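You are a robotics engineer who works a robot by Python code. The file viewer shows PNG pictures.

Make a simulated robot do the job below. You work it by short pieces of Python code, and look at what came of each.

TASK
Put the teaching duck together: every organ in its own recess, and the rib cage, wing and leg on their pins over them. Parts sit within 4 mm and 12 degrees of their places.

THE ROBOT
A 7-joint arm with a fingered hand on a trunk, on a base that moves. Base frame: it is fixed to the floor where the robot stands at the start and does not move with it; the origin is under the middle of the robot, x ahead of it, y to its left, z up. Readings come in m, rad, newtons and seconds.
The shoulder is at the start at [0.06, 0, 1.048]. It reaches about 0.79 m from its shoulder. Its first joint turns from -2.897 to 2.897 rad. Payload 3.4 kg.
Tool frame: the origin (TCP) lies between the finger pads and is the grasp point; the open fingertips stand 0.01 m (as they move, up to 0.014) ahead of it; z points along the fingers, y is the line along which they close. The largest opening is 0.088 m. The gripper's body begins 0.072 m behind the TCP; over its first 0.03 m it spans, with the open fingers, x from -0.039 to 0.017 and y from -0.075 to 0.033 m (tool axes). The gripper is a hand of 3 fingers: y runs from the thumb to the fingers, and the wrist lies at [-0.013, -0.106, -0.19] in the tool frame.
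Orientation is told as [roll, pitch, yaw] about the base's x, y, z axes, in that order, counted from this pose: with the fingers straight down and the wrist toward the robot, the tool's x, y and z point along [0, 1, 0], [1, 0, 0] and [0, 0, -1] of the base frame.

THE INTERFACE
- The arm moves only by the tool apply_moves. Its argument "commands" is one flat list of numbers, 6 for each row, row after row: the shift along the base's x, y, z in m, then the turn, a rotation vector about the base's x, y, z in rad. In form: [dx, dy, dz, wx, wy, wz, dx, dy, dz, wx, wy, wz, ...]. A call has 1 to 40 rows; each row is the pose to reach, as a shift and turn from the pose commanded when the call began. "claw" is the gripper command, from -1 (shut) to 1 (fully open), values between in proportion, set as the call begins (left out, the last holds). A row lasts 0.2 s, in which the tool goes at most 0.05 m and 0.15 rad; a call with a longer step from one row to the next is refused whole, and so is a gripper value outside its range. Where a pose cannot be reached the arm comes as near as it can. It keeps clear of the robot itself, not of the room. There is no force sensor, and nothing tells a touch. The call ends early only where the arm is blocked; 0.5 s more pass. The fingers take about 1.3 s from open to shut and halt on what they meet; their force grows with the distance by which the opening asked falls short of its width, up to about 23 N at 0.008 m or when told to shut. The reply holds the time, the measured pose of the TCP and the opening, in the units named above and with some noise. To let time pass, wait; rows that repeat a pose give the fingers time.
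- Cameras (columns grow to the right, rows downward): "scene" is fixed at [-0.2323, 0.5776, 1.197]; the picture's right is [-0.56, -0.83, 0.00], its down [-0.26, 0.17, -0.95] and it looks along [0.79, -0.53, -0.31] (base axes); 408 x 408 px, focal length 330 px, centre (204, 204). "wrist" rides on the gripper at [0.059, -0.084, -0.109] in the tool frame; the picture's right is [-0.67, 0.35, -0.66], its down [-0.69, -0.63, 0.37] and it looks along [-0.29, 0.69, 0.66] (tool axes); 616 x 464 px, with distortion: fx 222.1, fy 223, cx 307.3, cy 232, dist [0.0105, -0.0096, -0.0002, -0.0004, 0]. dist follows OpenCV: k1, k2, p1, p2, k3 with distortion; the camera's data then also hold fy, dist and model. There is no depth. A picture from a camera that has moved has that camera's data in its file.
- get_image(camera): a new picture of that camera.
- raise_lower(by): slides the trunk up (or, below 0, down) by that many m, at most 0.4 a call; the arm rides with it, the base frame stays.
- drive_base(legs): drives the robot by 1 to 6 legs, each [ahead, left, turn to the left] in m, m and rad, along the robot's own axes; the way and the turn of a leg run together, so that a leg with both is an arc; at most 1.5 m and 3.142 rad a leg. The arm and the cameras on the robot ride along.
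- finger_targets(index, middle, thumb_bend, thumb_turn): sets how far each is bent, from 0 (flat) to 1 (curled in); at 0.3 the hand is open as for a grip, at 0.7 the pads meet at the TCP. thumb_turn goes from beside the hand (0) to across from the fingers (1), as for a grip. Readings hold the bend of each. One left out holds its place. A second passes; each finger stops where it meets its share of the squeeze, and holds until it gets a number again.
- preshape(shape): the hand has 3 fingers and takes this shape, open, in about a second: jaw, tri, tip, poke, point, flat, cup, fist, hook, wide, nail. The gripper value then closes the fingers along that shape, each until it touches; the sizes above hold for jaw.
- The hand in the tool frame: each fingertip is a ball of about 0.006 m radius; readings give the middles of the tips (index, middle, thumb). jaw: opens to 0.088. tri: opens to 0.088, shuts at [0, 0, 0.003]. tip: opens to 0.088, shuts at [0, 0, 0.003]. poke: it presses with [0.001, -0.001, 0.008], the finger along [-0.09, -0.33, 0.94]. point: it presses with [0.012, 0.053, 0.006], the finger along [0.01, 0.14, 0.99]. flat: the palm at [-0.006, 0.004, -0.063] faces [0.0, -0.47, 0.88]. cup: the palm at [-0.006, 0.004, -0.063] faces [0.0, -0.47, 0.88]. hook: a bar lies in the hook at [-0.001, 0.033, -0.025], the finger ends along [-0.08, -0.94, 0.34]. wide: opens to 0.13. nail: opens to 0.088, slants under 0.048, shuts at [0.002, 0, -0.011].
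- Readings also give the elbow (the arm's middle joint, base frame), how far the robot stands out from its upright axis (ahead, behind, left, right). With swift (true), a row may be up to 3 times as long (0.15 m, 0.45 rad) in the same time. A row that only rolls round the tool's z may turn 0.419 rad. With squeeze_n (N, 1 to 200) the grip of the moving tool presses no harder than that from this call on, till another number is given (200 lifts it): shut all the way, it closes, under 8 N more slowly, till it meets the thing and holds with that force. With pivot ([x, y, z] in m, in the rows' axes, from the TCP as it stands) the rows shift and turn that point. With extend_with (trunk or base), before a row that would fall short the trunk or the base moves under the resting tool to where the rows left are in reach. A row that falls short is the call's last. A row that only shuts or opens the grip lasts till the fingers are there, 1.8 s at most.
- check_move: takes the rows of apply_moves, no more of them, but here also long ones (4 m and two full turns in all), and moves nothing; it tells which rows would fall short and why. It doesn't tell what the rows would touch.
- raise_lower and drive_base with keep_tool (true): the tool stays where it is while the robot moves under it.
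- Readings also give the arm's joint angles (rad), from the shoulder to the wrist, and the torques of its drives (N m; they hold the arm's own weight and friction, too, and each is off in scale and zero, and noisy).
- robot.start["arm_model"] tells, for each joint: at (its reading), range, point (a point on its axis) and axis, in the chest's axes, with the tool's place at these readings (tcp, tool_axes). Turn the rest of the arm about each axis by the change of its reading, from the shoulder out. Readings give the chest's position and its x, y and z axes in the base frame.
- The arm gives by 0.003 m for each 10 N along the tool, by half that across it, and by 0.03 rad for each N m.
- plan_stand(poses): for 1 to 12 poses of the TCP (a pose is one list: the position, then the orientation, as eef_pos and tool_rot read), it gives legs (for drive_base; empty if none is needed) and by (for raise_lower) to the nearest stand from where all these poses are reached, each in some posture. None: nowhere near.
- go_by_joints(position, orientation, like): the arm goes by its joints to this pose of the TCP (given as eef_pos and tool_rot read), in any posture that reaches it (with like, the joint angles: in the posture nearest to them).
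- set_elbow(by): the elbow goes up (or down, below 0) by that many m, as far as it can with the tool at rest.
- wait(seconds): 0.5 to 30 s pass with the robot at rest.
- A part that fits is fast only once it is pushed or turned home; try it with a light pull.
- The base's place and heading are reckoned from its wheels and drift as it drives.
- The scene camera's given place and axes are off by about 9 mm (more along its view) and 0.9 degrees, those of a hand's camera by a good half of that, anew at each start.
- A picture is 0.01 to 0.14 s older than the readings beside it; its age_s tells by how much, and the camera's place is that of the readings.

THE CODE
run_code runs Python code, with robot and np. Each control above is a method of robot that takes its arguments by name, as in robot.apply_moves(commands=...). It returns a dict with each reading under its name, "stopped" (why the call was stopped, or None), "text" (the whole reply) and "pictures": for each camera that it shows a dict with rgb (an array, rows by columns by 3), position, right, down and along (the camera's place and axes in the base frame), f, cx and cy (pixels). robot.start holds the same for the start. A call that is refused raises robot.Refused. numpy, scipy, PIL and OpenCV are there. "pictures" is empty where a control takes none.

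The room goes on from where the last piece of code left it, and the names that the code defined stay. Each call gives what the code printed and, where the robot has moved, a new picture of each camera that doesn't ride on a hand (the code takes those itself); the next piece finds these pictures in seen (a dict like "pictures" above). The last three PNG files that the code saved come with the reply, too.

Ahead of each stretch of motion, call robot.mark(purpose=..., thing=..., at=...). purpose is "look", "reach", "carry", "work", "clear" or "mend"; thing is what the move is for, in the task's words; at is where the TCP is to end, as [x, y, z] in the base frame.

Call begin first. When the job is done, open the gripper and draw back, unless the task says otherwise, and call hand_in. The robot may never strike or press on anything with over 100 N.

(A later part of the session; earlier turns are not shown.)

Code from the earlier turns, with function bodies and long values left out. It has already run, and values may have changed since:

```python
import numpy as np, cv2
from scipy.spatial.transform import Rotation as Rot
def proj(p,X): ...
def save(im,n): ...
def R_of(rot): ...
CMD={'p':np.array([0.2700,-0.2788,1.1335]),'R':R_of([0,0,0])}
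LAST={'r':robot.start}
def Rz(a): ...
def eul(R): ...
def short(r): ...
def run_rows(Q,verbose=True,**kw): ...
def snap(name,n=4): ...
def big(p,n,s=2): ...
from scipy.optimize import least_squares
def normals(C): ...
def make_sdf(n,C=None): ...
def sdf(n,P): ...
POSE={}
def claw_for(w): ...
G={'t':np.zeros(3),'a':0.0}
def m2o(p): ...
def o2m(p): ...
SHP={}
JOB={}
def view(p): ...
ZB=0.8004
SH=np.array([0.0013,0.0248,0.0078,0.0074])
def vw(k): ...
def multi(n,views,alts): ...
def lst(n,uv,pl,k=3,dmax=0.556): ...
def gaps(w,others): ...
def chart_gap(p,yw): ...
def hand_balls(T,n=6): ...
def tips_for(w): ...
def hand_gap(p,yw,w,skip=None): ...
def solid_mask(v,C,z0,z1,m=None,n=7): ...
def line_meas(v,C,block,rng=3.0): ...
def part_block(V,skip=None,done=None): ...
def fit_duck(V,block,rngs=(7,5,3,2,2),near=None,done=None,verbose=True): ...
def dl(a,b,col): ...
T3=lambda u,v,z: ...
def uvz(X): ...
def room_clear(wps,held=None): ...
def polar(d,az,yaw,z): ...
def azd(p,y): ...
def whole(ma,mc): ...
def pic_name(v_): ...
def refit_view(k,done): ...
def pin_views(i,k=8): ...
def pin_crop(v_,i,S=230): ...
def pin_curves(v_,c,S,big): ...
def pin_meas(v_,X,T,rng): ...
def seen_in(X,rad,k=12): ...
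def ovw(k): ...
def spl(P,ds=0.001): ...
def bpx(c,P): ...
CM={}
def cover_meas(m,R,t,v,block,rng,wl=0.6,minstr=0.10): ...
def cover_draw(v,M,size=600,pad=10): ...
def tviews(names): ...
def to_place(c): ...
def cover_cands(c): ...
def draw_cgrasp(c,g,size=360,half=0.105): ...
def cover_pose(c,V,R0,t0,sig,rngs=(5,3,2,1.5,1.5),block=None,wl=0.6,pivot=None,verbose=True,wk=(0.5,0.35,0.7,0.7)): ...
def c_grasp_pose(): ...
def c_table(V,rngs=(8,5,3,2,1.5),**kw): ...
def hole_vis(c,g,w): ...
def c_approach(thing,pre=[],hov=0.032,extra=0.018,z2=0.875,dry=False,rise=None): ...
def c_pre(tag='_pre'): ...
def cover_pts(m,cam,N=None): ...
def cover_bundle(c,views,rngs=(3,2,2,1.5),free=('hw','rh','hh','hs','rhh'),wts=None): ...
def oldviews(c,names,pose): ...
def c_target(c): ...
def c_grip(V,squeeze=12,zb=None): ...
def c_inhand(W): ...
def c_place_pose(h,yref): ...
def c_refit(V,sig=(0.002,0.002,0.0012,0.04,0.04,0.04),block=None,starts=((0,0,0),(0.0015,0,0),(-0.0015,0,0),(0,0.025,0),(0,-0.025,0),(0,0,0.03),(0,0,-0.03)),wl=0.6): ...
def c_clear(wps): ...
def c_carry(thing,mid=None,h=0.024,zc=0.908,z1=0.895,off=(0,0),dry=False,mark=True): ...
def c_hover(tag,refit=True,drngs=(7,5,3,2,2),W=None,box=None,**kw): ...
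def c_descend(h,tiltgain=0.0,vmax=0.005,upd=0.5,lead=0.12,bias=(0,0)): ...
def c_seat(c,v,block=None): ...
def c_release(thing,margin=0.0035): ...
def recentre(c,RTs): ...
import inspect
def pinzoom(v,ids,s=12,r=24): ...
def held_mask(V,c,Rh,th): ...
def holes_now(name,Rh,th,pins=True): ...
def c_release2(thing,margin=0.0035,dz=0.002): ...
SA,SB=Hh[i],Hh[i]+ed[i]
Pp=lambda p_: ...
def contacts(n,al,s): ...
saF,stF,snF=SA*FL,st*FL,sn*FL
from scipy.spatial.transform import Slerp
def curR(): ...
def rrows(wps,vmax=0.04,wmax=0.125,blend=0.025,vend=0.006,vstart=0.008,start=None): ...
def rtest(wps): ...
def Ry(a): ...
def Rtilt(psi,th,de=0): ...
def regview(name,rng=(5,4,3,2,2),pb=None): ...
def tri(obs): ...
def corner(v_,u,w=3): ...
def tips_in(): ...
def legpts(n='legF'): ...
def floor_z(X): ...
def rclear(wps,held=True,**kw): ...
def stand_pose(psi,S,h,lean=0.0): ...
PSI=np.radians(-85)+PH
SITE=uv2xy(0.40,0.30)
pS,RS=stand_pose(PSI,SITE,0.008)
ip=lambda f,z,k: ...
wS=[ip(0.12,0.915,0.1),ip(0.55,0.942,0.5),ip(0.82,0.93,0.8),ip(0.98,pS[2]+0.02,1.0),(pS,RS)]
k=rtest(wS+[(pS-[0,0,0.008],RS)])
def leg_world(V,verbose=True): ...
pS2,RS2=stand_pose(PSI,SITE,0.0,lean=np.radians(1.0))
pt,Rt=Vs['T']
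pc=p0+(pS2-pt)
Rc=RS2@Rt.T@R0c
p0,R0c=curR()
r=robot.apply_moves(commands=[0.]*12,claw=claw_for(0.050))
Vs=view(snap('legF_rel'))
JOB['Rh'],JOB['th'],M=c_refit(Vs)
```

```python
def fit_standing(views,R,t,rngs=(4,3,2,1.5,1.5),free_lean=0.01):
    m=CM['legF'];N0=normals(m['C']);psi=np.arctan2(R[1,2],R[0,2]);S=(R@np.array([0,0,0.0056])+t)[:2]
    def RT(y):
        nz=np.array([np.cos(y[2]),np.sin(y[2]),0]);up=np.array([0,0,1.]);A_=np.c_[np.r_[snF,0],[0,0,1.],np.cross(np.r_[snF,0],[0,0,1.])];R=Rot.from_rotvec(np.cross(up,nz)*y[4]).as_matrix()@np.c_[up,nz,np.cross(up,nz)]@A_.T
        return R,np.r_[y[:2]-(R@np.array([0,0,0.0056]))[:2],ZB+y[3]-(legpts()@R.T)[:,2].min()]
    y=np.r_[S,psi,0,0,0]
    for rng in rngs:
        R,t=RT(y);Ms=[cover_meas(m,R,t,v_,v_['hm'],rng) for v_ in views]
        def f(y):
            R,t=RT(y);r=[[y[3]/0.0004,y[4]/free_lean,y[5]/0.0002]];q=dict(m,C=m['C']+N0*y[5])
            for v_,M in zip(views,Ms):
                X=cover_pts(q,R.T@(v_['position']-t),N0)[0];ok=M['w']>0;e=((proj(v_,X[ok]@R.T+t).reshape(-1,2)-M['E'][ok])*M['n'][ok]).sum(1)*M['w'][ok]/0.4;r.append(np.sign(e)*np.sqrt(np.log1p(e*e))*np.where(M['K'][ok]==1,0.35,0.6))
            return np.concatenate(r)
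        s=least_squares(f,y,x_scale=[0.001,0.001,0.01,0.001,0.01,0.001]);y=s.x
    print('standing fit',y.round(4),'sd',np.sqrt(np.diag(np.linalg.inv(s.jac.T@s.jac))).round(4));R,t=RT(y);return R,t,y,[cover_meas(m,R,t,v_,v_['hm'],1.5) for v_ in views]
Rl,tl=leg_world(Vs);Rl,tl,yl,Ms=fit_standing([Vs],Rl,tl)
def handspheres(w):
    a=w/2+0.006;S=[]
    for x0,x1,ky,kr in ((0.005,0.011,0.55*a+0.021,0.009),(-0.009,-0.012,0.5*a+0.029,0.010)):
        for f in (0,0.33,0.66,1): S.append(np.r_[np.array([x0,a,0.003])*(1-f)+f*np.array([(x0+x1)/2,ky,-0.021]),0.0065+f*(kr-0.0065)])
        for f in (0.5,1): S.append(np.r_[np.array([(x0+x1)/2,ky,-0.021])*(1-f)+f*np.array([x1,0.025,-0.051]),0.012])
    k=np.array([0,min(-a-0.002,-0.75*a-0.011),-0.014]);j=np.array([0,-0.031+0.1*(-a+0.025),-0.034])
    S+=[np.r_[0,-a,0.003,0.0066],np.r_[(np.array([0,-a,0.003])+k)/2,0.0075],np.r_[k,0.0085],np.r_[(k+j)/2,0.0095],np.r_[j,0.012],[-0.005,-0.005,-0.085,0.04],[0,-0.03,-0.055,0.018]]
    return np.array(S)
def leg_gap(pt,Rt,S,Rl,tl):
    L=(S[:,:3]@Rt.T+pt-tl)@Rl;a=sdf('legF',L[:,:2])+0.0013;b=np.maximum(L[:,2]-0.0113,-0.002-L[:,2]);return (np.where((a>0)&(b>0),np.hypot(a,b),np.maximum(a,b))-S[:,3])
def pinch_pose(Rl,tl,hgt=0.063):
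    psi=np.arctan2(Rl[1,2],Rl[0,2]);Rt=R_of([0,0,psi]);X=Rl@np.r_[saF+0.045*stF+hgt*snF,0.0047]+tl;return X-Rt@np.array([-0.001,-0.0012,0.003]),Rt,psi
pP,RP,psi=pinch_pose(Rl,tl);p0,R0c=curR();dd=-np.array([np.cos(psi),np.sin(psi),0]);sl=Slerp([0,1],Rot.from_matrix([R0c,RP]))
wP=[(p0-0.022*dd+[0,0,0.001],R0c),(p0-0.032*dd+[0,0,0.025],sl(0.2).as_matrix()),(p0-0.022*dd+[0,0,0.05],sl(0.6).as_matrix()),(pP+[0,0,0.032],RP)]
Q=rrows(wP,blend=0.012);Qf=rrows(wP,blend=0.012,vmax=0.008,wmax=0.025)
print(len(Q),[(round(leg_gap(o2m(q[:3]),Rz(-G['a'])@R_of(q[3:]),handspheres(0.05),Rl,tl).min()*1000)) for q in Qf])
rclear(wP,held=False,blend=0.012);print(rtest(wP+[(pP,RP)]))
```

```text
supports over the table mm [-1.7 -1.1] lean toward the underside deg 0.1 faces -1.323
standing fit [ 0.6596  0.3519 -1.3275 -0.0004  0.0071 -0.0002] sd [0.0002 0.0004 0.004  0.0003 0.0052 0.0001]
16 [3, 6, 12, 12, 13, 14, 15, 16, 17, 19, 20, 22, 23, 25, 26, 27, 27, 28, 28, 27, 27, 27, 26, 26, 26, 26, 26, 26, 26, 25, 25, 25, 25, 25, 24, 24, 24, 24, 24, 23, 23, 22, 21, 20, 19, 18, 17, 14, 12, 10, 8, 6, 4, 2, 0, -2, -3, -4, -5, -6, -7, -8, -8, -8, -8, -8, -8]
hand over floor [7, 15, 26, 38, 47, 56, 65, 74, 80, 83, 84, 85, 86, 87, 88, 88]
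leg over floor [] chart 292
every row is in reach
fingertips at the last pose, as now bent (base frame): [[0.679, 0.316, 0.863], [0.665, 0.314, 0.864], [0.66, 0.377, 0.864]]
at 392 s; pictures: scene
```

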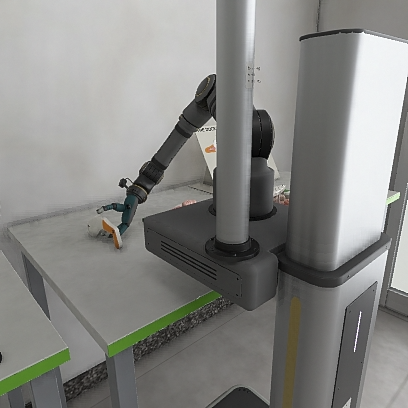

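```python
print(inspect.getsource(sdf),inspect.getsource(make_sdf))
def psd(C,P):
    Cc=(C*1000).astype(np.float32);return np.array([-cv2.pointPolygonTest(Cc,(float(x*1000),float(y*1000)),True)/1000 for x,y in P])
def leg_gap(pt,Rt,S,Rl,tl):
    L=(S[:,:3]@Rt.T+pt-tl)@Rl;a=psd(CM['legF']['C'],L[:,:2]);b=np.maximum(L[:,2]-0.0113,-0.002-L[:,2]);return (np.where((a>0)&(b>0),np.hypot(a,b),np.maximum(a,b))-S[:,3])
gg=[leg_gap(o2m(q[:3]),Rz(-G['a'])@R_of(q[3:]),handspheres(0.05),Rl,tl) for q in Qf];print([(round(x.min()*1000),int(x.argmin())) for x in gg[::2]])
print((leg_gap(pP,RP,handspheres(0.036),Rl,tl)*1000).round(1))
```

```text
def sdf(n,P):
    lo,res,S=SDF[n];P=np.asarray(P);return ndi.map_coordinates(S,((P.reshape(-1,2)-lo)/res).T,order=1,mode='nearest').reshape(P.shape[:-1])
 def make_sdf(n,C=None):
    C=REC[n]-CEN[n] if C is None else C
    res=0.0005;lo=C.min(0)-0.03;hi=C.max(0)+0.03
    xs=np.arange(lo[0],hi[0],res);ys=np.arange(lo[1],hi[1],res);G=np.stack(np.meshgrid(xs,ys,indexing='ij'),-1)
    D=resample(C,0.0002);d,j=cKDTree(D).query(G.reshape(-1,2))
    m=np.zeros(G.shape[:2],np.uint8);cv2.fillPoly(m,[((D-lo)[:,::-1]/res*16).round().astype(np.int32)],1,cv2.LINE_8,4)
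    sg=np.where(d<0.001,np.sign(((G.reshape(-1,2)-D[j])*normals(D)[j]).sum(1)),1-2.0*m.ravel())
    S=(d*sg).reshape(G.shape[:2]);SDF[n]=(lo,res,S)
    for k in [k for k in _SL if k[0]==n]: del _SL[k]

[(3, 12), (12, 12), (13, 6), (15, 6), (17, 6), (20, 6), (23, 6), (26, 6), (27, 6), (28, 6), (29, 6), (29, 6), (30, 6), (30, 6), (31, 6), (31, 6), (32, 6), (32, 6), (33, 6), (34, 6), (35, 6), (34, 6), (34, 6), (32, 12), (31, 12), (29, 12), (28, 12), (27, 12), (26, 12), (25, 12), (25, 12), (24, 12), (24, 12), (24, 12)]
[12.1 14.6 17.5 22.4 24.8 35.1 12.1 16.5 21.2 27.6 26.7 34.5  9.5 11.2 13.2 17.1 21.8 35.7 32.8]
at 392 s; pictures: none, as the robot has not moved
```

```python
robot.mark(purpose='mend',thing='leg',at=m2o(pP).tolist())
r=run_rows(rrows(wP,blend=0.012,vstart=0.005));CMD['yaw']=eul(CMD['R'])[2]
V2_=view(snap('legF_top'));print(V2_['T'][0]-curR()[0])
Rl2,tl2,yl2,Ms=fit_standing([V2_],Rl,tl);Rl3,tl3,yl3,Ms3=fit_standing([Vs,V2_],Rl,tl)
big(V2_,'a.png');save(cover_draw(V2_,Ms[0],900),'b.png')
```

```text
16 rows t=395.9 pos=[0.6656, 0.3467, 0.8999] rot=[0.003, 0.0, -1.345] w=0.0503 stopped=None q=[-0.541, 0.738, 0.117, 1.606, -0.66, 1.253, 2.47] err [-2.4707 -0.2664  0.6154]
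[-0.0005 -0.0001  0.0009]
standing fit [ 0.6584  0.3541 -1.3145  0.     -0.003   0.0001] sd [0.0002 0.0002 0.0017 0.0003 0.0038 0.0001]
standing fit [ 0.6588  0.3534 -1.3273 -0.0018  0.0067  0.0002] sd [0.0001 0.0001 0.0016 0.0001 0.0027 0.0001]
at 396 s; pictures: scene, a.png, b.png
```

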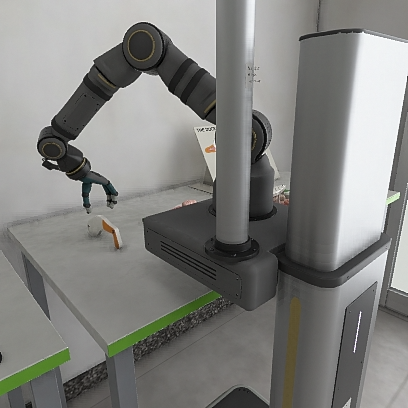

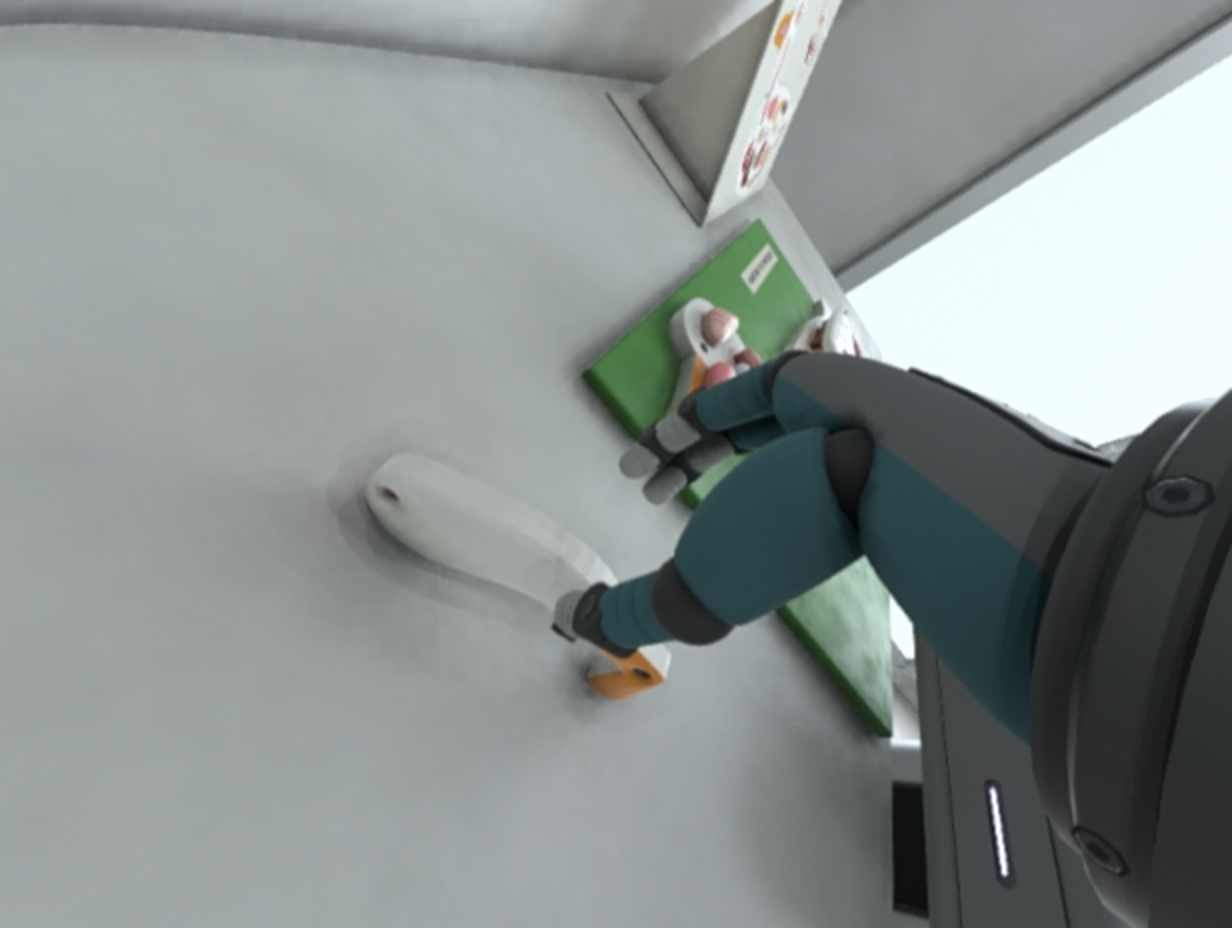

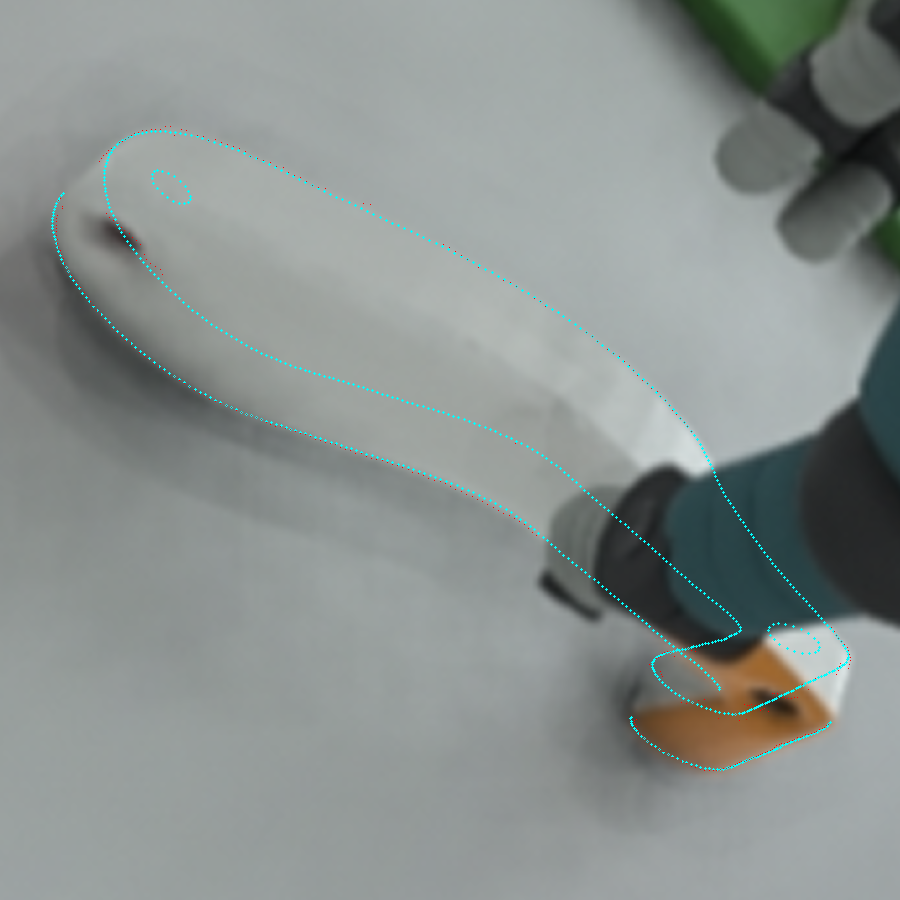

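```python
FLP=np.diag([1.,-1,-1]);toL=lambda R,t:(R@FLP,t+R@np.array([0,0,0.0113]));toF=lambda R,t:(R@FLP,t+R@np.array([0,0,0.0113]))
Ra,ta=toL(Rl2,tl2);Ra,ta,M=cover_pose('leg',V2_,Ra,ta,(0.003,0.003,0.0005,0.004,0.004,0.03),(3,2,1.5,1.5));Rl,tl=toF(Ra,ta)
print((Rl@np.array([0,0,0.0056])+tl).round(4),np.arctan2(Rl[1,2],Rl[0,2]));save(cover_draw(V2_,M,900),'b.png')
pP,RP,psi=pinch_pose(Rl,tl);off=V2_['T'][0]-curR()[0];print(pP,psi,off,curR()[0])
r=run_rows(rrows([(pP-0.6*off+[0,0,0.018],RP),(pP-0.6*off,RP)],vmax=0.015,vend=0.003,blend=0.005),claw=claw_for(0.036));CMD['yaw']=eul(CMD['R'])[2]
V3_=view(snap('leg_straddle'));Ra,ta,M=cover_pose('leg',V3_,Ra,ta,(0.003,0.003,0.0007,0.004,0.004,0.02),(3,2,1.5,1.5));pt,Rt=V3_['T']
JOB.clear();JOB.update(n='leg',Rh=Rt.T@Ra,th=Rt.T@(ta-pt));tips_in();print(r['fingertips']);save(cover_draw(V3_,M,900),'c.png')
```

```text
leg fit d mm [-0.1   0.17  0.29] deg [-0.08 -0.06 -0.08] grow -0.15 sd [0.16 0.17 0.31 0.17 0.19 0.1 ] ['0.30/299', '0.40/91', '0.30/20', '0.20/20'] score 271
[0.6583 0.3543 0.8403] -1.3159239452284912
[0.6583 0.3541 0.867 ] -1.3159239452284912 [-0.0005 -0.0001  0.0009] [0.6598 0.3515 0.8984]
3 rows t=397.1 pos=[0.6658, 0.3488, 0.8673] rot=[0.003, -0.002, -1.339] w=0.0357 stopped=None q=[-0.559, 0.82, 0.103, 1.59, -0.675, 1.197, 2.506] err [-1.1592 -0.9102 -0.1262]
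leg fit d mm [ 0.12  0.38 -0.49] deg [-0.04 -0.16  0.02] grow -0.17 sd [0.14 0.18 0.28 0.16 0.18 0.11] ['0.20/301', '0.20/76', '0.30/20', '0.20/20'] score 280
tips in the leg frame mm [[6.6, -21.3, -19.5], [-6.8, -23.4, -19.0], [2.1, -22.2, 29.7]] gaps [-19.1 -18.5 -19.2]
[[0.0048, 0.0238, 0.0038], [-0.0088, 0.0233, 0.003], [-0.0001, -0.0254, 0.0035]]
at 397 s; pictures: scene, b.png, c.png
```

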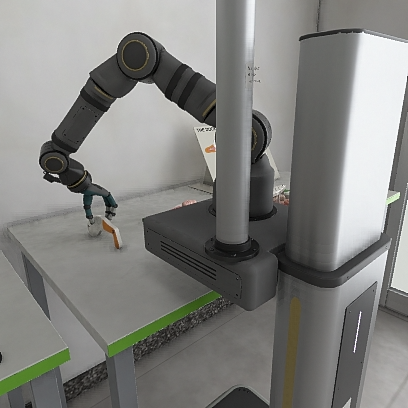

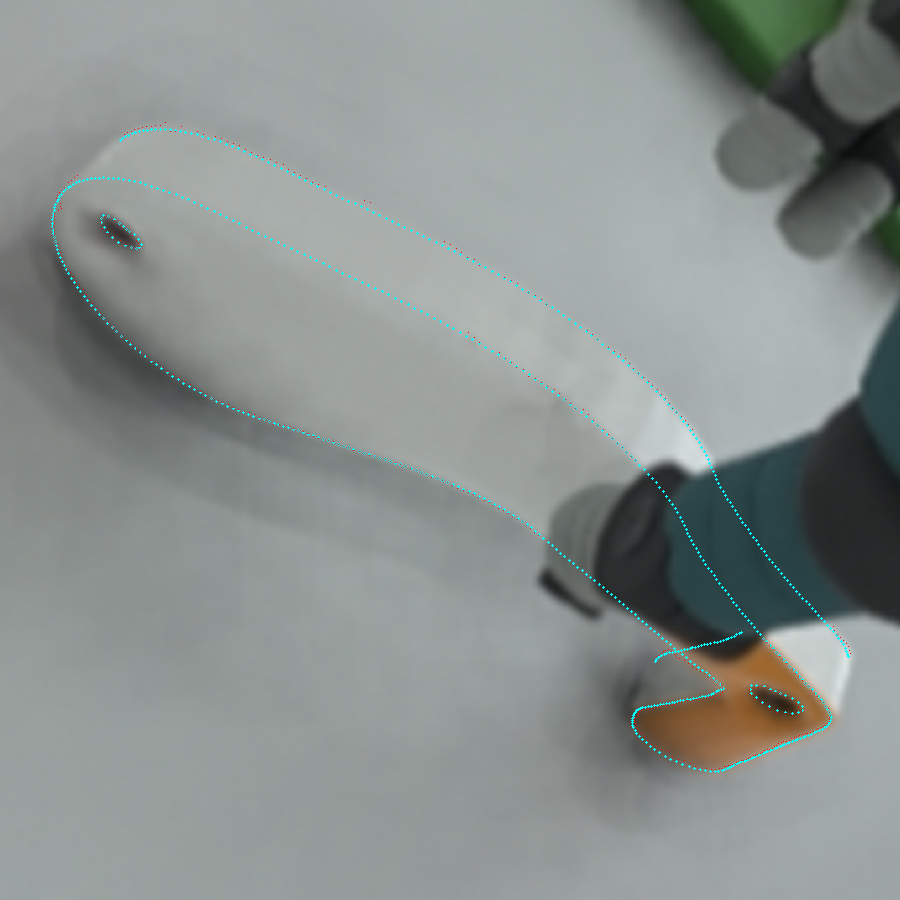

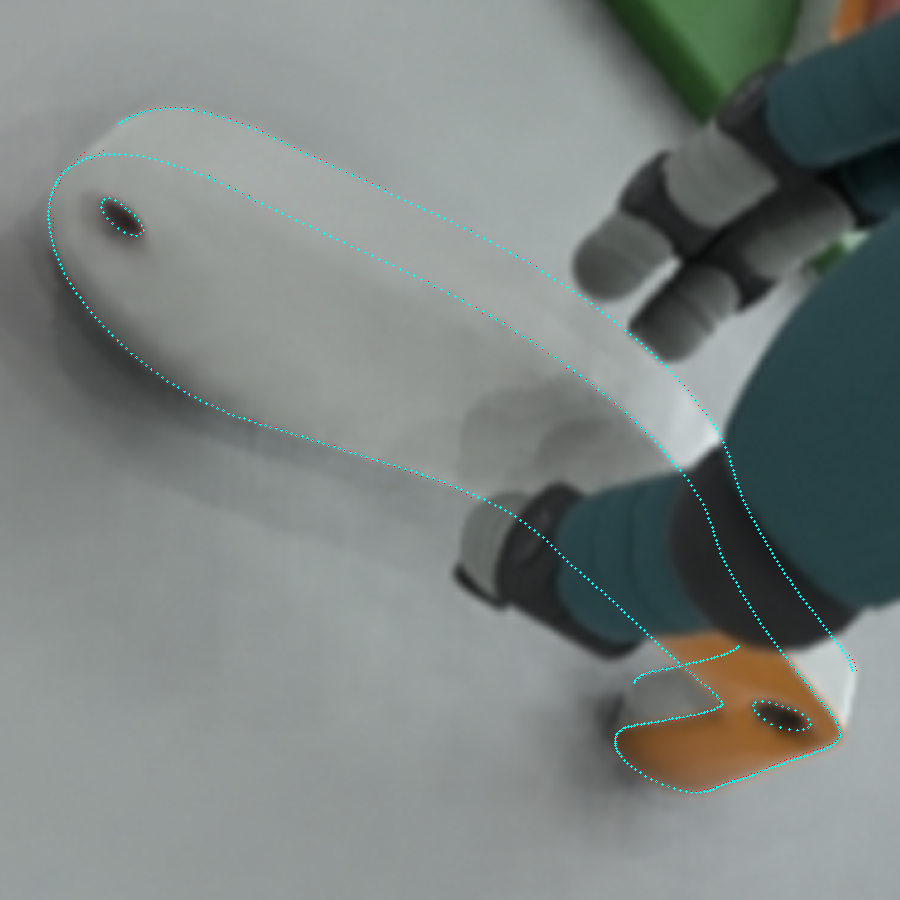

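```python
r=robot.apply_moves(commands=[0.]*6,claw=-1,squeeze_n=8);LAST['r']=r;print(short(r),r['fingertips'],r['bend'])
V4_=view(snap('leg_pinch'));JOB['Rh'],JOB['th'],M=c_refit(V4_,starts=((0,0,0),(0.0015,0,0),(-0.0015,0,0),(0.003,0,0),(-0.003,0,0),(0,0.03,0),(0,-0.03,0)));tips_in()
pt,Rt=V4_['T'];Ra,ta=Rt@JOB['Rh'],Rt@JOB['th']+pt
def hinge(Ra,ta): return np.array([np.r_[SA,0],np.r_[SB,0]])@Ra.T+ta
print(hinge(Ra,ta).round(4),'lean deg',np.degrees(np.arcsin(Ra[2,2])));save(cover_draw(V4_,M,900),'c.png')
```

```text
t=398.7 pos=[0.6655, 0.3488, 0.8669] rot=[0.004, 0.0, -1.338] w=0.0099 stopped=None q=[-0.559, 0.82, 0.103, 1.592, -0.677, 1.196, 2.508] [[0.0052, 0.0108, 0.0033], [-0.0094, 0.0109, 0.0032], [-0.0005, -0.012, 0.0036]] [0.66, 0.65, 0.65, 1.0]
leg fit d mm [-0.04  0.05  0.09] deg [ 0.   -0.06  0.04] grow -0.18 sd [0.29 0.25 0.39 0.26 0.31 0.17] ['0.20/309', '0.20/71', '0.30/20', '0.10/20'] score 285
change in the hand (tool axes) mm [ 0.2  0.4 -0.5] deg [ 0.6  0.1 -0. ]
tips in the leg frame mm [[7.0, -21.4, -5.9], [-7.6, -22.9, -5.9], [1.4, -21.5, 16.9]] gaps [-18.9 -18.9 -20. ]
[[0.7025 0.3602 0.8009]
 [0.5837 0.329  0.8003]] lean deg 0.28755886390354607
at 399 s; pictures: scene, c.png
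```

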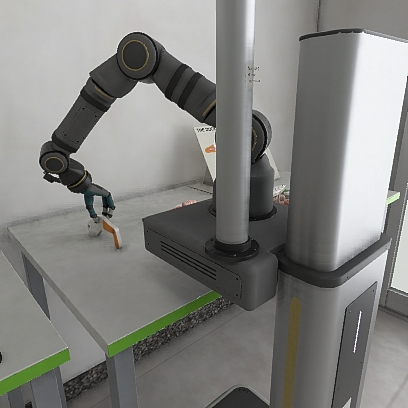

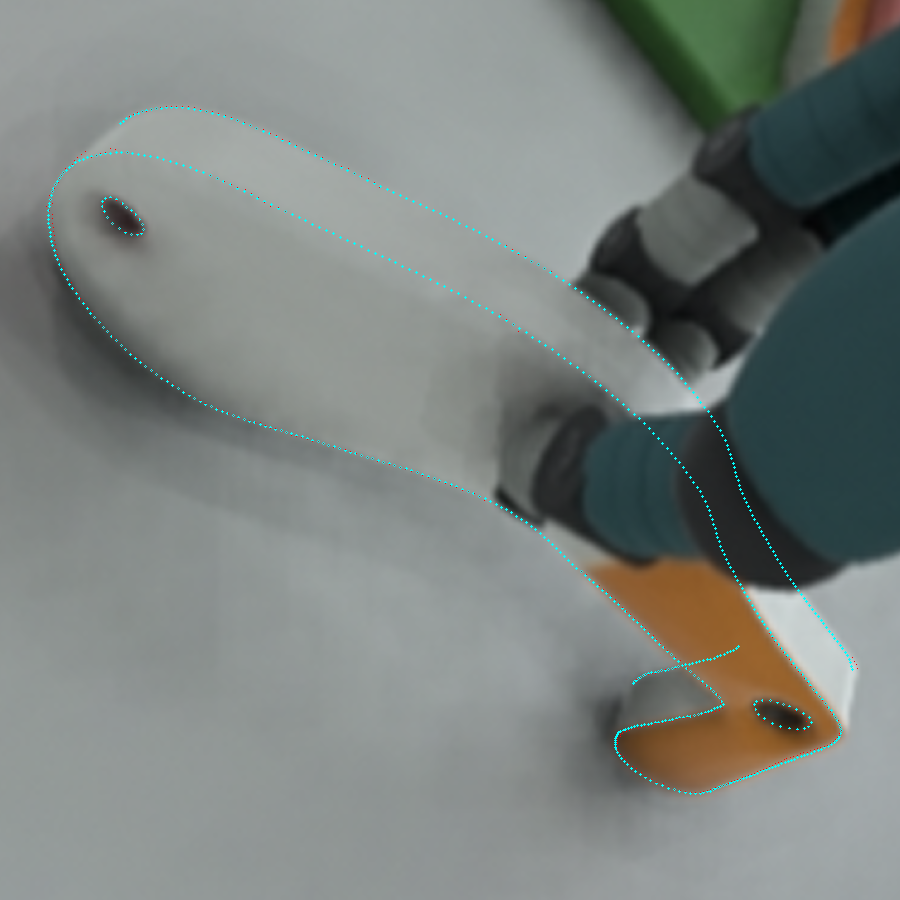

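```python
Hg=hinge(Ra,ta);hc=np.r_[Hg.mean(0)[:2],ZB];psi=np.arctan2(-Ra[1,2],-Ra[0,2]);ny=np.array([np.cos(psi),np.sin(psi),0]);ax=np.cross([0,0,1.],ny)
p0,R0c=curR();off=pt-p0
def tilted(th): Rd=Rot.from_rotvec(ax*th).as_matrix();return (hc+Rd@(pt-hc)-off+[0,0,0.0003],Rd@R0c)
wT=[tilted(np.radians(a)) for a in np.linspace(5,50,10)];rclear(wT,blend=0.004,wmax=0.11);k=rtest(wT);print(k)
pe,Re=wT[-1];S=handspheres(0.07);print('open hand over the table mm',((S[:,:3]@Re.T+pe)[:,2]-S[:,3]-ZB).round(3))
assert k.startswith('every')
robot.mark(purpose='mend',thing='leg',at=m2o(pe).tolist())
r=run_rows(rrows(wT,blend=0.004,wmax=0.11));print(r['fingertips'],r['elbow'])
V5_=view(snap('leg_tilt'));JOB['Rh'],JOB['th'],M=c_refit(V5_);tips_in();pt5,Rt5=V5_['T'];Rb,tb=Rt5@JOB['Rh'],Rt5@JOB['th']+pt5
print(hinge(Rb,tb).round(4),'lean deg',np.degrees(np.arcsin(Rb[2,2])));save(cover_draw(V5_,M,900),'c.png')
```

```text
hand over floor [56, 55, 52, 49, 45, 41, 36, 31, 25, 21, 18]
leg over floor [1, 2, 2, 2, 2, 2, 2, 1, 1, 1, 1] chart 389
every row is in reach
fingertips at the last pose, as now bent (base frame): [[0.684, 0.296, 0.838], [0.67, 0.292, 0.838], [0.676, 0.309, 0.855]]
open hand over the table mm [0.007 0.011 0.014 0.018 0.032 0.048 0.007 0.009 0.011 0.012 0.029 0.048 0.07  0.075 0.08  0.082 0.082 0.065 0.087]
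11 rows t=401.6 pos=[0.6803, 0.2982, 0.8465] rot=[-0.004, 0.87, -1.336] w=0.0103 stopped=None q=[0.342, 0.747, 0.492, 1.887, -0.187, 0.6, 1.646] err [ 1.2075 -1.6506 -1.6193]
[[0.0051, 0.0095, 0.0029], [-0.0094, 0.0109, 0.0032], [-0.0005, -0.012, 0.0036]] [0.5035, 0.1126, 1.2819]
leg fit d mm [ 0.    0.01 -0.03] deg [0.01 0.01 0.  ] grow -0.05 sd [0.23 0.22 0.4  0.25 0.31 0.16] ['0.20/328', '0.10/86', '0.10/20', '0.25/20'] score 363
change in the hand (tool axes) mm [-0.4  0.  -0.3] deg [-0.3 -0.4 -1.4]
tips in the leg frame mm [[6.9, -21.5, -4.8], [-7.6, -22.5, -5.7], [2.0, -21.2, 16.9]] gaps [-18.8 -19.3 -20.2]
[[0.7027 0.36   0.8022]
 [0.5847 0.3259 0.8002]] lean deg 49.85736235306779
at 402 s; pictures: scene, c.png
```

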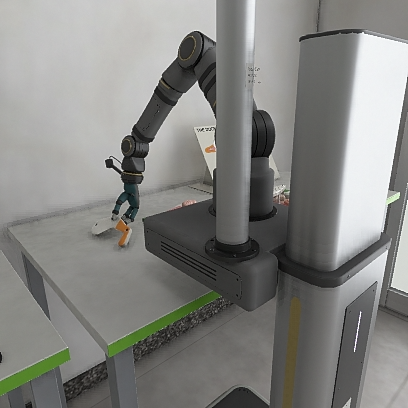

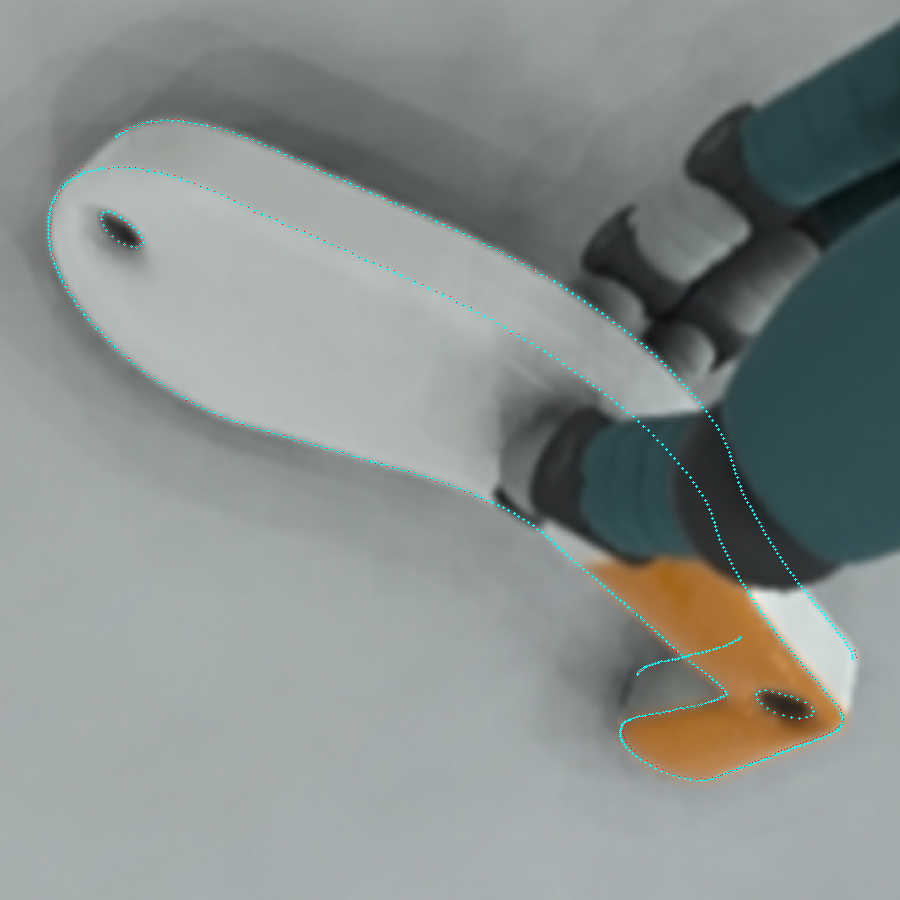

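```python
r=robot.apply_moves(commands=[0.]*18,claw=claw_for(0.068));LAST['r']=r;print(short(r),r['fingertips'])
V6_=view(snap('leg_open'));pt6,Rt6=V6_['T'];print((np.array(r['fingertips'])@Rt6.T+pt6).round(4))
def find_leaning(V,angs,shs):
    best=None
    for a in angs:
        for sft in shs:
            Rd=Rot.from_rotvec(ax*np.radians(a)).as_matrix()
            try: o=cover_pose('leg',V,Rd@Ra,hc+Rd@(ta-hc)+ny*sft,(0.006,0.006,0.004,0.08,0.08,0.08),(8,5,3,2),verbose=False)
            except Exception: continue
            if best is None or o[2]['score']>best[2]['score']: best=o
    R,t,M=cover_pose('leg',V,best[0],best[1],(0.006,0.006,0.004,0.08,0.08,0.08),(2,1.5,1.5));print(hinge(R,t).round(4),'lean deg',np.degrees(np.arcsin(R[2,2])));return R,t,M
Rb,tb,M=find_leaning(V6_,(68,74,80,88),(-0.005,0,0.005,0.01));big(V6_,'a.png');save(cover_draw(V6_,M,900),'c.png')
```

```text
t=403.8 pos=[0.6804, 0.298, 0.8466] rot=[-0.006, 0.871, -1.338] w=0.0689 stopped=None q=[0.344, 0.749, 0.494, 1.885, -0.185, 0.602, 1.642] [[0.0045, 0.0396, 0.0032], [-0.0095, 0.0399, 0.0029], [-0.0017, -0.0411, 0.0026]]
[[0.6822 0.2822 0.8144]
 [0.6687 0.2783 0.8144]
 [0.6634 0.3305 0.8766]]
leg fit d mm [-0.01  0.01 -0.07] deg [0.03 0.03 0.02] grow 0.04 sd [0.12 0.19 0.66 0.35 0.35 0.18] ['0.10/257', '0.10/66', '-', '0.10/20'] score 317
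[[0.7017 0.3607 0.8006]
 [0.5837 0.3267 0.8003]] lean deg 72.62165897980846
at 404 s; pictures: scene, a.png, c.png
```

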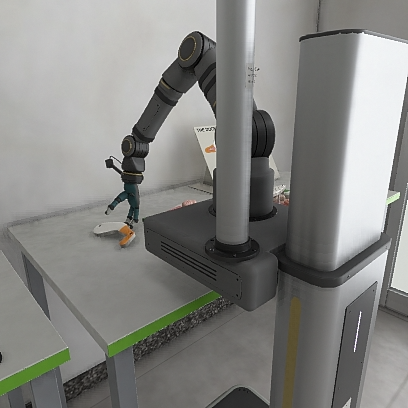

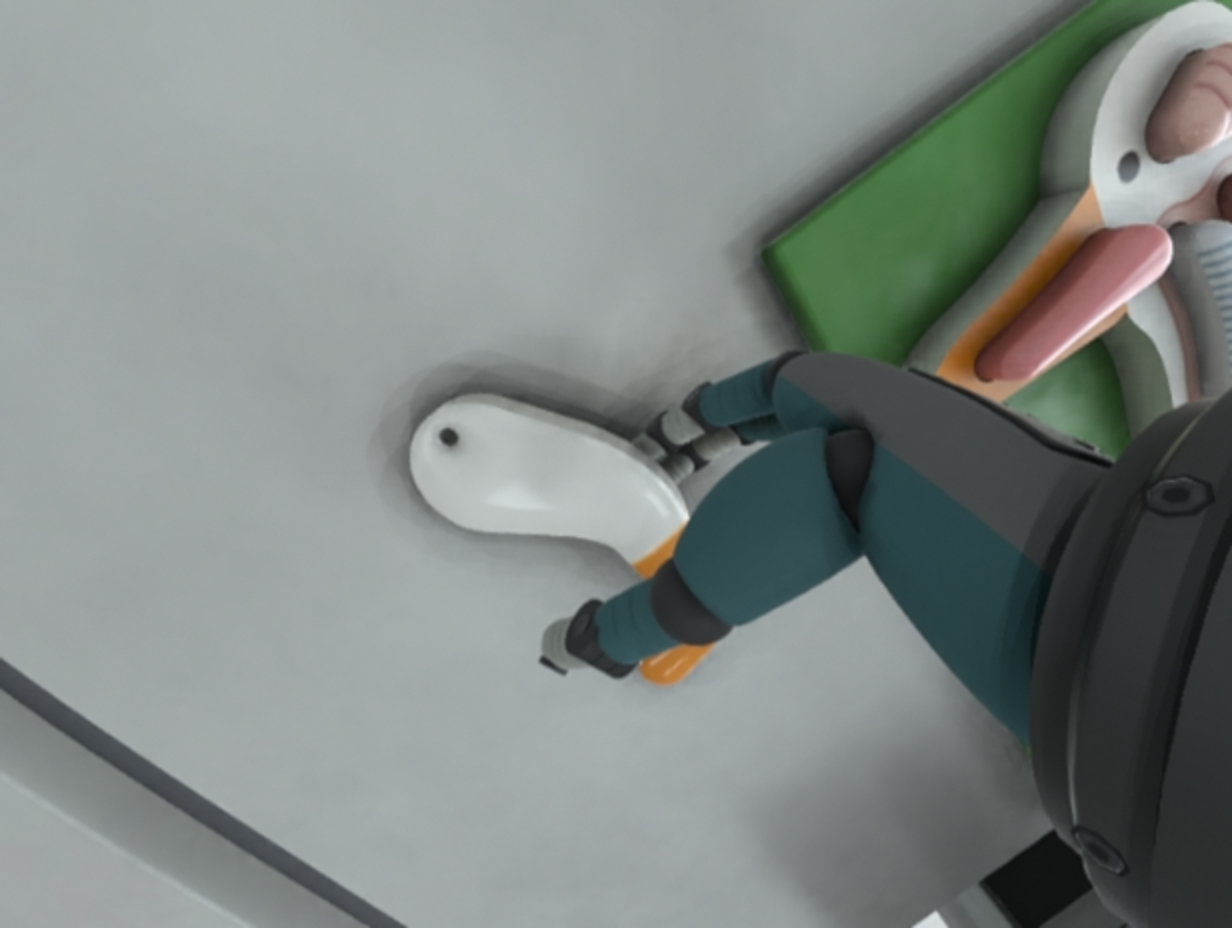

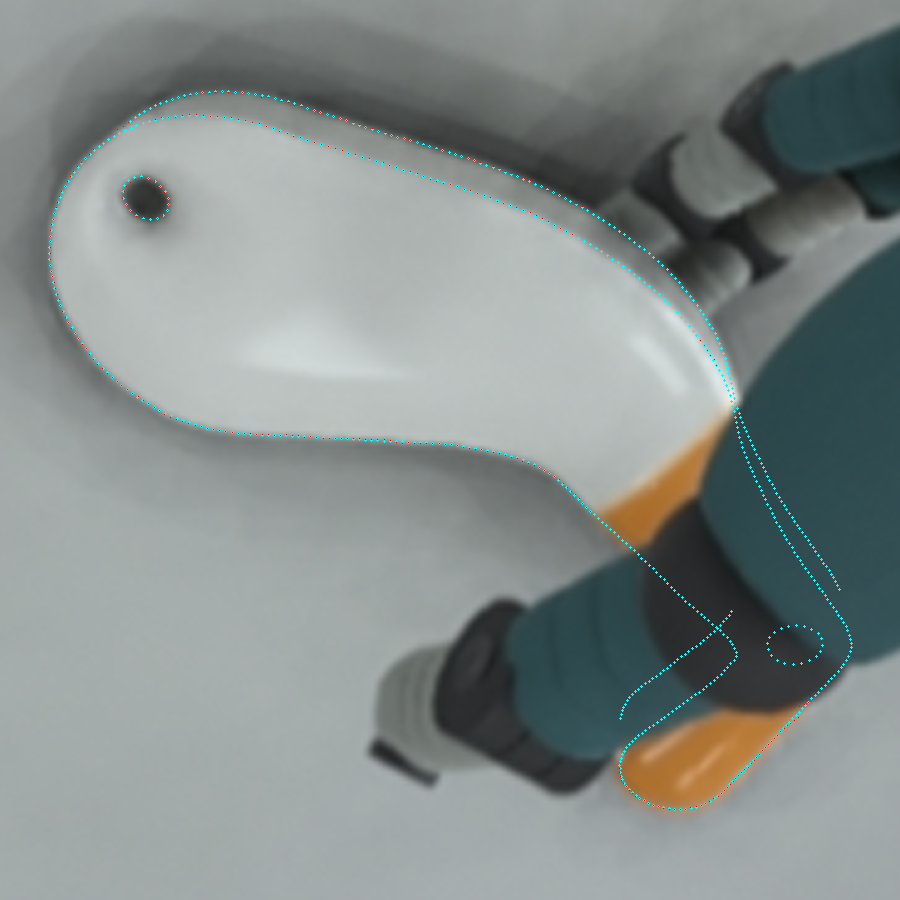

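```python
p0,R0c=curR();off=pt6-p0;ballT=np.array([-0.002,0.040,0.003]);b0=Rt6@ballT+pt6;print((b0-hc)@ny,b0[2]-ZB)
def ballpose(dh,h,tilt):
    Rd=Rot.from_rotvec(ax*np.radians(tilt-50)).as_matrix();b=np.r_[(b0+ny*dh)[:2],ZB+h];return (b-Rd@Rt6@ballT-off,Rd@R0c)
wU=[ballpose(0.001,0.012,42),ballpose(0.003,0.0098,31),ballpose(0.006,0.009,20),ballpose(0.011,0.009,9),ballpose(0.020,0.0095,0)]
Q=rrows(wU,blend=0.004,wmax=0.11);S=handspheres(0.069);print([round((((S[:,:3]@(Rz(-G['a'])@R_of(q[3:])).T+o2m(q[:3])+off)[:,2]-S[:,3]-ZB).min())*1000,1) for q in Q]);k=rtest(wU);assert k.startswith('every'),k
r=run_rows(Q);CMD['yaw']=eul(CMD['R'])[2]
V7_=view(snap('leg_laid'));Rb,tb,M=find_leaning(V7_,(80,90),(-0.008,-0.004,0,0.004,0.008,0.012));big(V7_,'a.png');save(cover_draw(V7_,M,900),'c.png')
```

```text
0.07066495663379507 0.013859174418438647
[np.float64(6.4), np.float64(5.5), np.float64(4.3), np.float64(3.2), np.float64(2.6), np.float64(2.3), np.float64(2.3), np.float64(2.4), np.float64(2.7), np.float64(2.9), np.float64(2.9)]
11 rows t=406.4 pos=[0.6776, 0.2954, 0.8132] rot=[-0.001, -0.003, -1.334] w=0.0688 stopped=None q=[-0.541, 0.899, -0.021, 1.672, -0.698, 0.99, 2.498] err [-2.3035 -1.1179 -0.9883]
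leg fit d mm [ 0.   -0.01 -0.01] deg [-0.02  0.   -0.01] grow -0.05 sd [0.06 0.11 0.17 0.21 0.12 0.07] ['0.20/342', '0.40/101', '0.10/20', '0.30/19'] score 375
[[0.6968 0.3721 0.8002]
 [0.5793 0.3362 0.7999]] lean deg 89.69734171995967
at 406 s; pictures: scene, a.png, c.png
```

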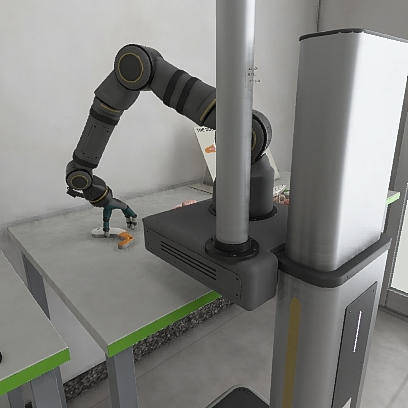

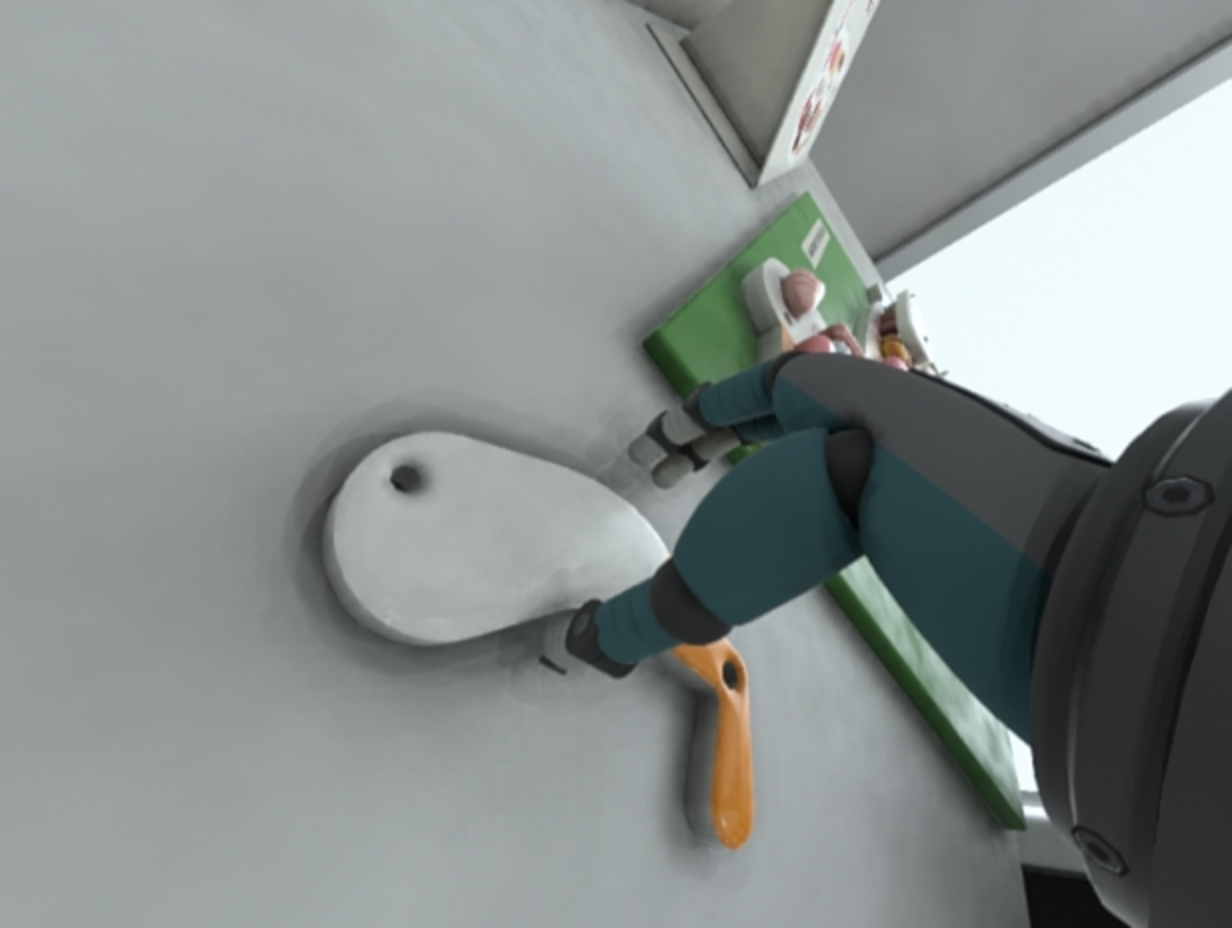

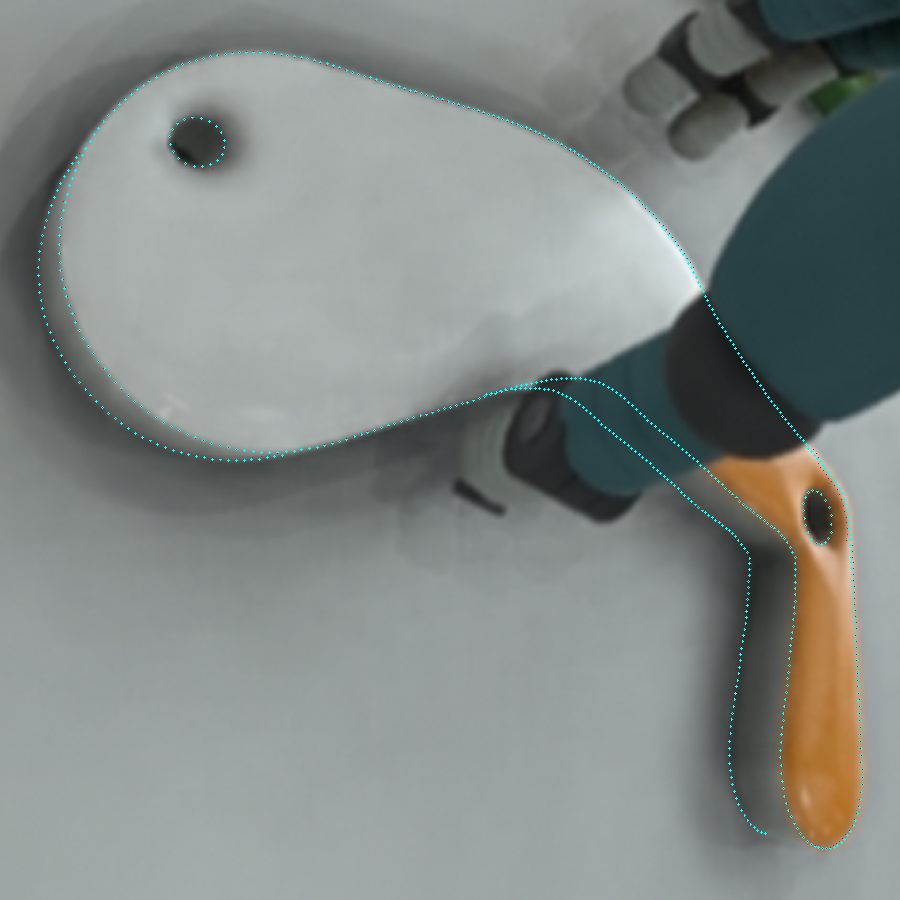

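```python
POSE['leg']=np.r_[tb[:2],np.arctan2(Rb[1,0],Rb[0,0])];JOB.clear();JOB.update(n='leg');R,t,M=c_table(V7_,rngs=(3,2,1.5));print(POSE['leg'],t)
rows=[]
for al in np.radians(np.arange(264,320,2)):
    for s in np.arange(-0.022,0.012,0.001):
        g=contacts('leg',al,s)
        if g is None: continue
        ni,nm,nt=g['ns'];g['cost']=(g['dif']/0.002)**2+(nt/0.14)**2+((ni+nm)/2/0.14)**2+((s-0.0003)/0.006)**2+(max(abs(ni),abs(nm))/0.45)**2;rows.append(g)
rows.sort(key=lambda g:g['cost'])
for g in rows[:14]: print('al %.0f s %.3f w %.4f cost %.2f'%(np.degrees(g['al']),g['s'],g['w'],g['cost']),np.round(g['ns'],2),'dif %.4f'%g['dif'],'COM y %.4f'%(-g['c']@g['a']))
print();rows.sort(key=lambda g:abs(g['ns'][2])+abs(g['ns'][0]+g['ns'][1])/2+abs(g['dif'])*50)
for g in rows[:8]: print('al %.0f s %.3f w %.4f cost %.2f'%(np.degrees(g['al']),g['s'],g['w'],g['cost']),np.round(g['ns'],2),'dif %.4f'%g['dif'],'COM y %.4f'%(-g['c']@g['a']))
print(SH, SHP if len(str(SHP))<1500 else type(SHP))
```

```text
leg fit d mm [-0.   0.  -0.2] deg [-0.04 -0.09 -0.02] grow 0.01 sd [0.06 0.09 0.13 0.1  0.08 0.07] ['0.20/342', '0.40/102', '0.10/20', '0.40/19'] score 374
[0.6661 0.3216 0.1993] [0.6661 0.3216 0.8002]
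al 308 s 0.004 w 0.0423 cost 5.23 [-0.1  -0.26 -0.16] dif 0.0025 COM y -0.0158
al 306 s 0.004 w 0.0422 cost 5.25 [-0.07 -0.25 -0.2 ] dif 0.0022 COM y -0.0155
al 308 s 0.005 w 0.0427 cost 5.27 [-0.09 -0.25 -0.18] dif 0.0023 COM y -0.0158
al 306 s 0.002 w 0.0416 cost 5.30 [-0.09 -0.27 -0.17] dif 0.0026 COM y -0.0155
al 308 s 0.003 w 0.0420 cost 5.33 [-0.1  -0.28 -0.15] dif 0.0027 COM y -0.0157
al 306 s 0.003 w 0.0418 cost 5.34 [-0.08 -0.26 -0.19] dif 0.0025 COM y -0.0155
al 310 s 0.005 w 0.0429 cost 5.37 [-0.11 -0.26 -0.14] dif 0.0026 COM y -0.0161
al 306 s 0.001 w 0.0412 cost 5.45 [-0.1  -0.29 -0.15] dif 0.0028 COM y -0.0155
al 304 s 0.001 w 0.0410 cost 5.45 [-0.08 -0.27 -0.2 ] dif 0.0025 COM y -0.0153
al 310 s 0.004 w 0.0425 cost 5.46 [-0.12 -0.28 -0.12] dif 0.0028 COM y -0.0161
al 306 s 0.005 w 0.0427 cost 5.47 [-0.07 -0.23 -0.22] dif 0.0020 COM y -0.0155
al 308 s 0.002 w 0.0416 cost 5.49 [-0.11 -0.29 -0.13] dif 0.0029 COM y -0.0157
al 304 s 0.003 w 0.0418 cost 5.51 [-0.06 -0.24 -0.23] dif 0.0022 COM y -0.0153
al 304 s 0.002 w 0.0414 cost 5.51 [-0.07 -0.26 -0.21] dif 0.0024 COM y -0.0153

al 300 s 0.011 w 0.0455 cost 10.91 [ 0.05 -0.11 -0.39] dif 0.0002 COM y -0.0136
al 298 s 0.011 w 0.0458 cost 12.11 [ 0.07 -0.09 -0.42] dif 0.0000 COM y -0.0131
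al 302 s 0.011 w 0.0452 cost 9.88 [ 0.03 -0.12 -0.36] dif 0.0005 COM y -0.0140
al 304 s 0.011 w 0.0450 cost 9.02 [ 0.   -0.14 -0.32] dif 0.0009 COM y -0.0145
al 306 s 0.011 w 0.0450 cost 8.31 [-0.02 -0.15 -0.29] dif 0.0012 COM y -0.0150
al 316 s 0.005 w 0.0435 cost 7.32 [-0.19 -0.31 -0.01] dif 0.0035 COM y -0.0170
al 316 s 0.004 w 0.0432 cost 7.50 [-0.19 -0.32  0.  ] dif 0.0036 COM y -0.0169
al 308 s 0.011 w 0.0449 cost 7.80 [-0.05 -0.17 -0.25] dif 0.0015 COM y -0.0155
[0.0013 0.0248 0.0078 0.0074] {}
at 406 s; pictures: none, as the robot has not moved
```

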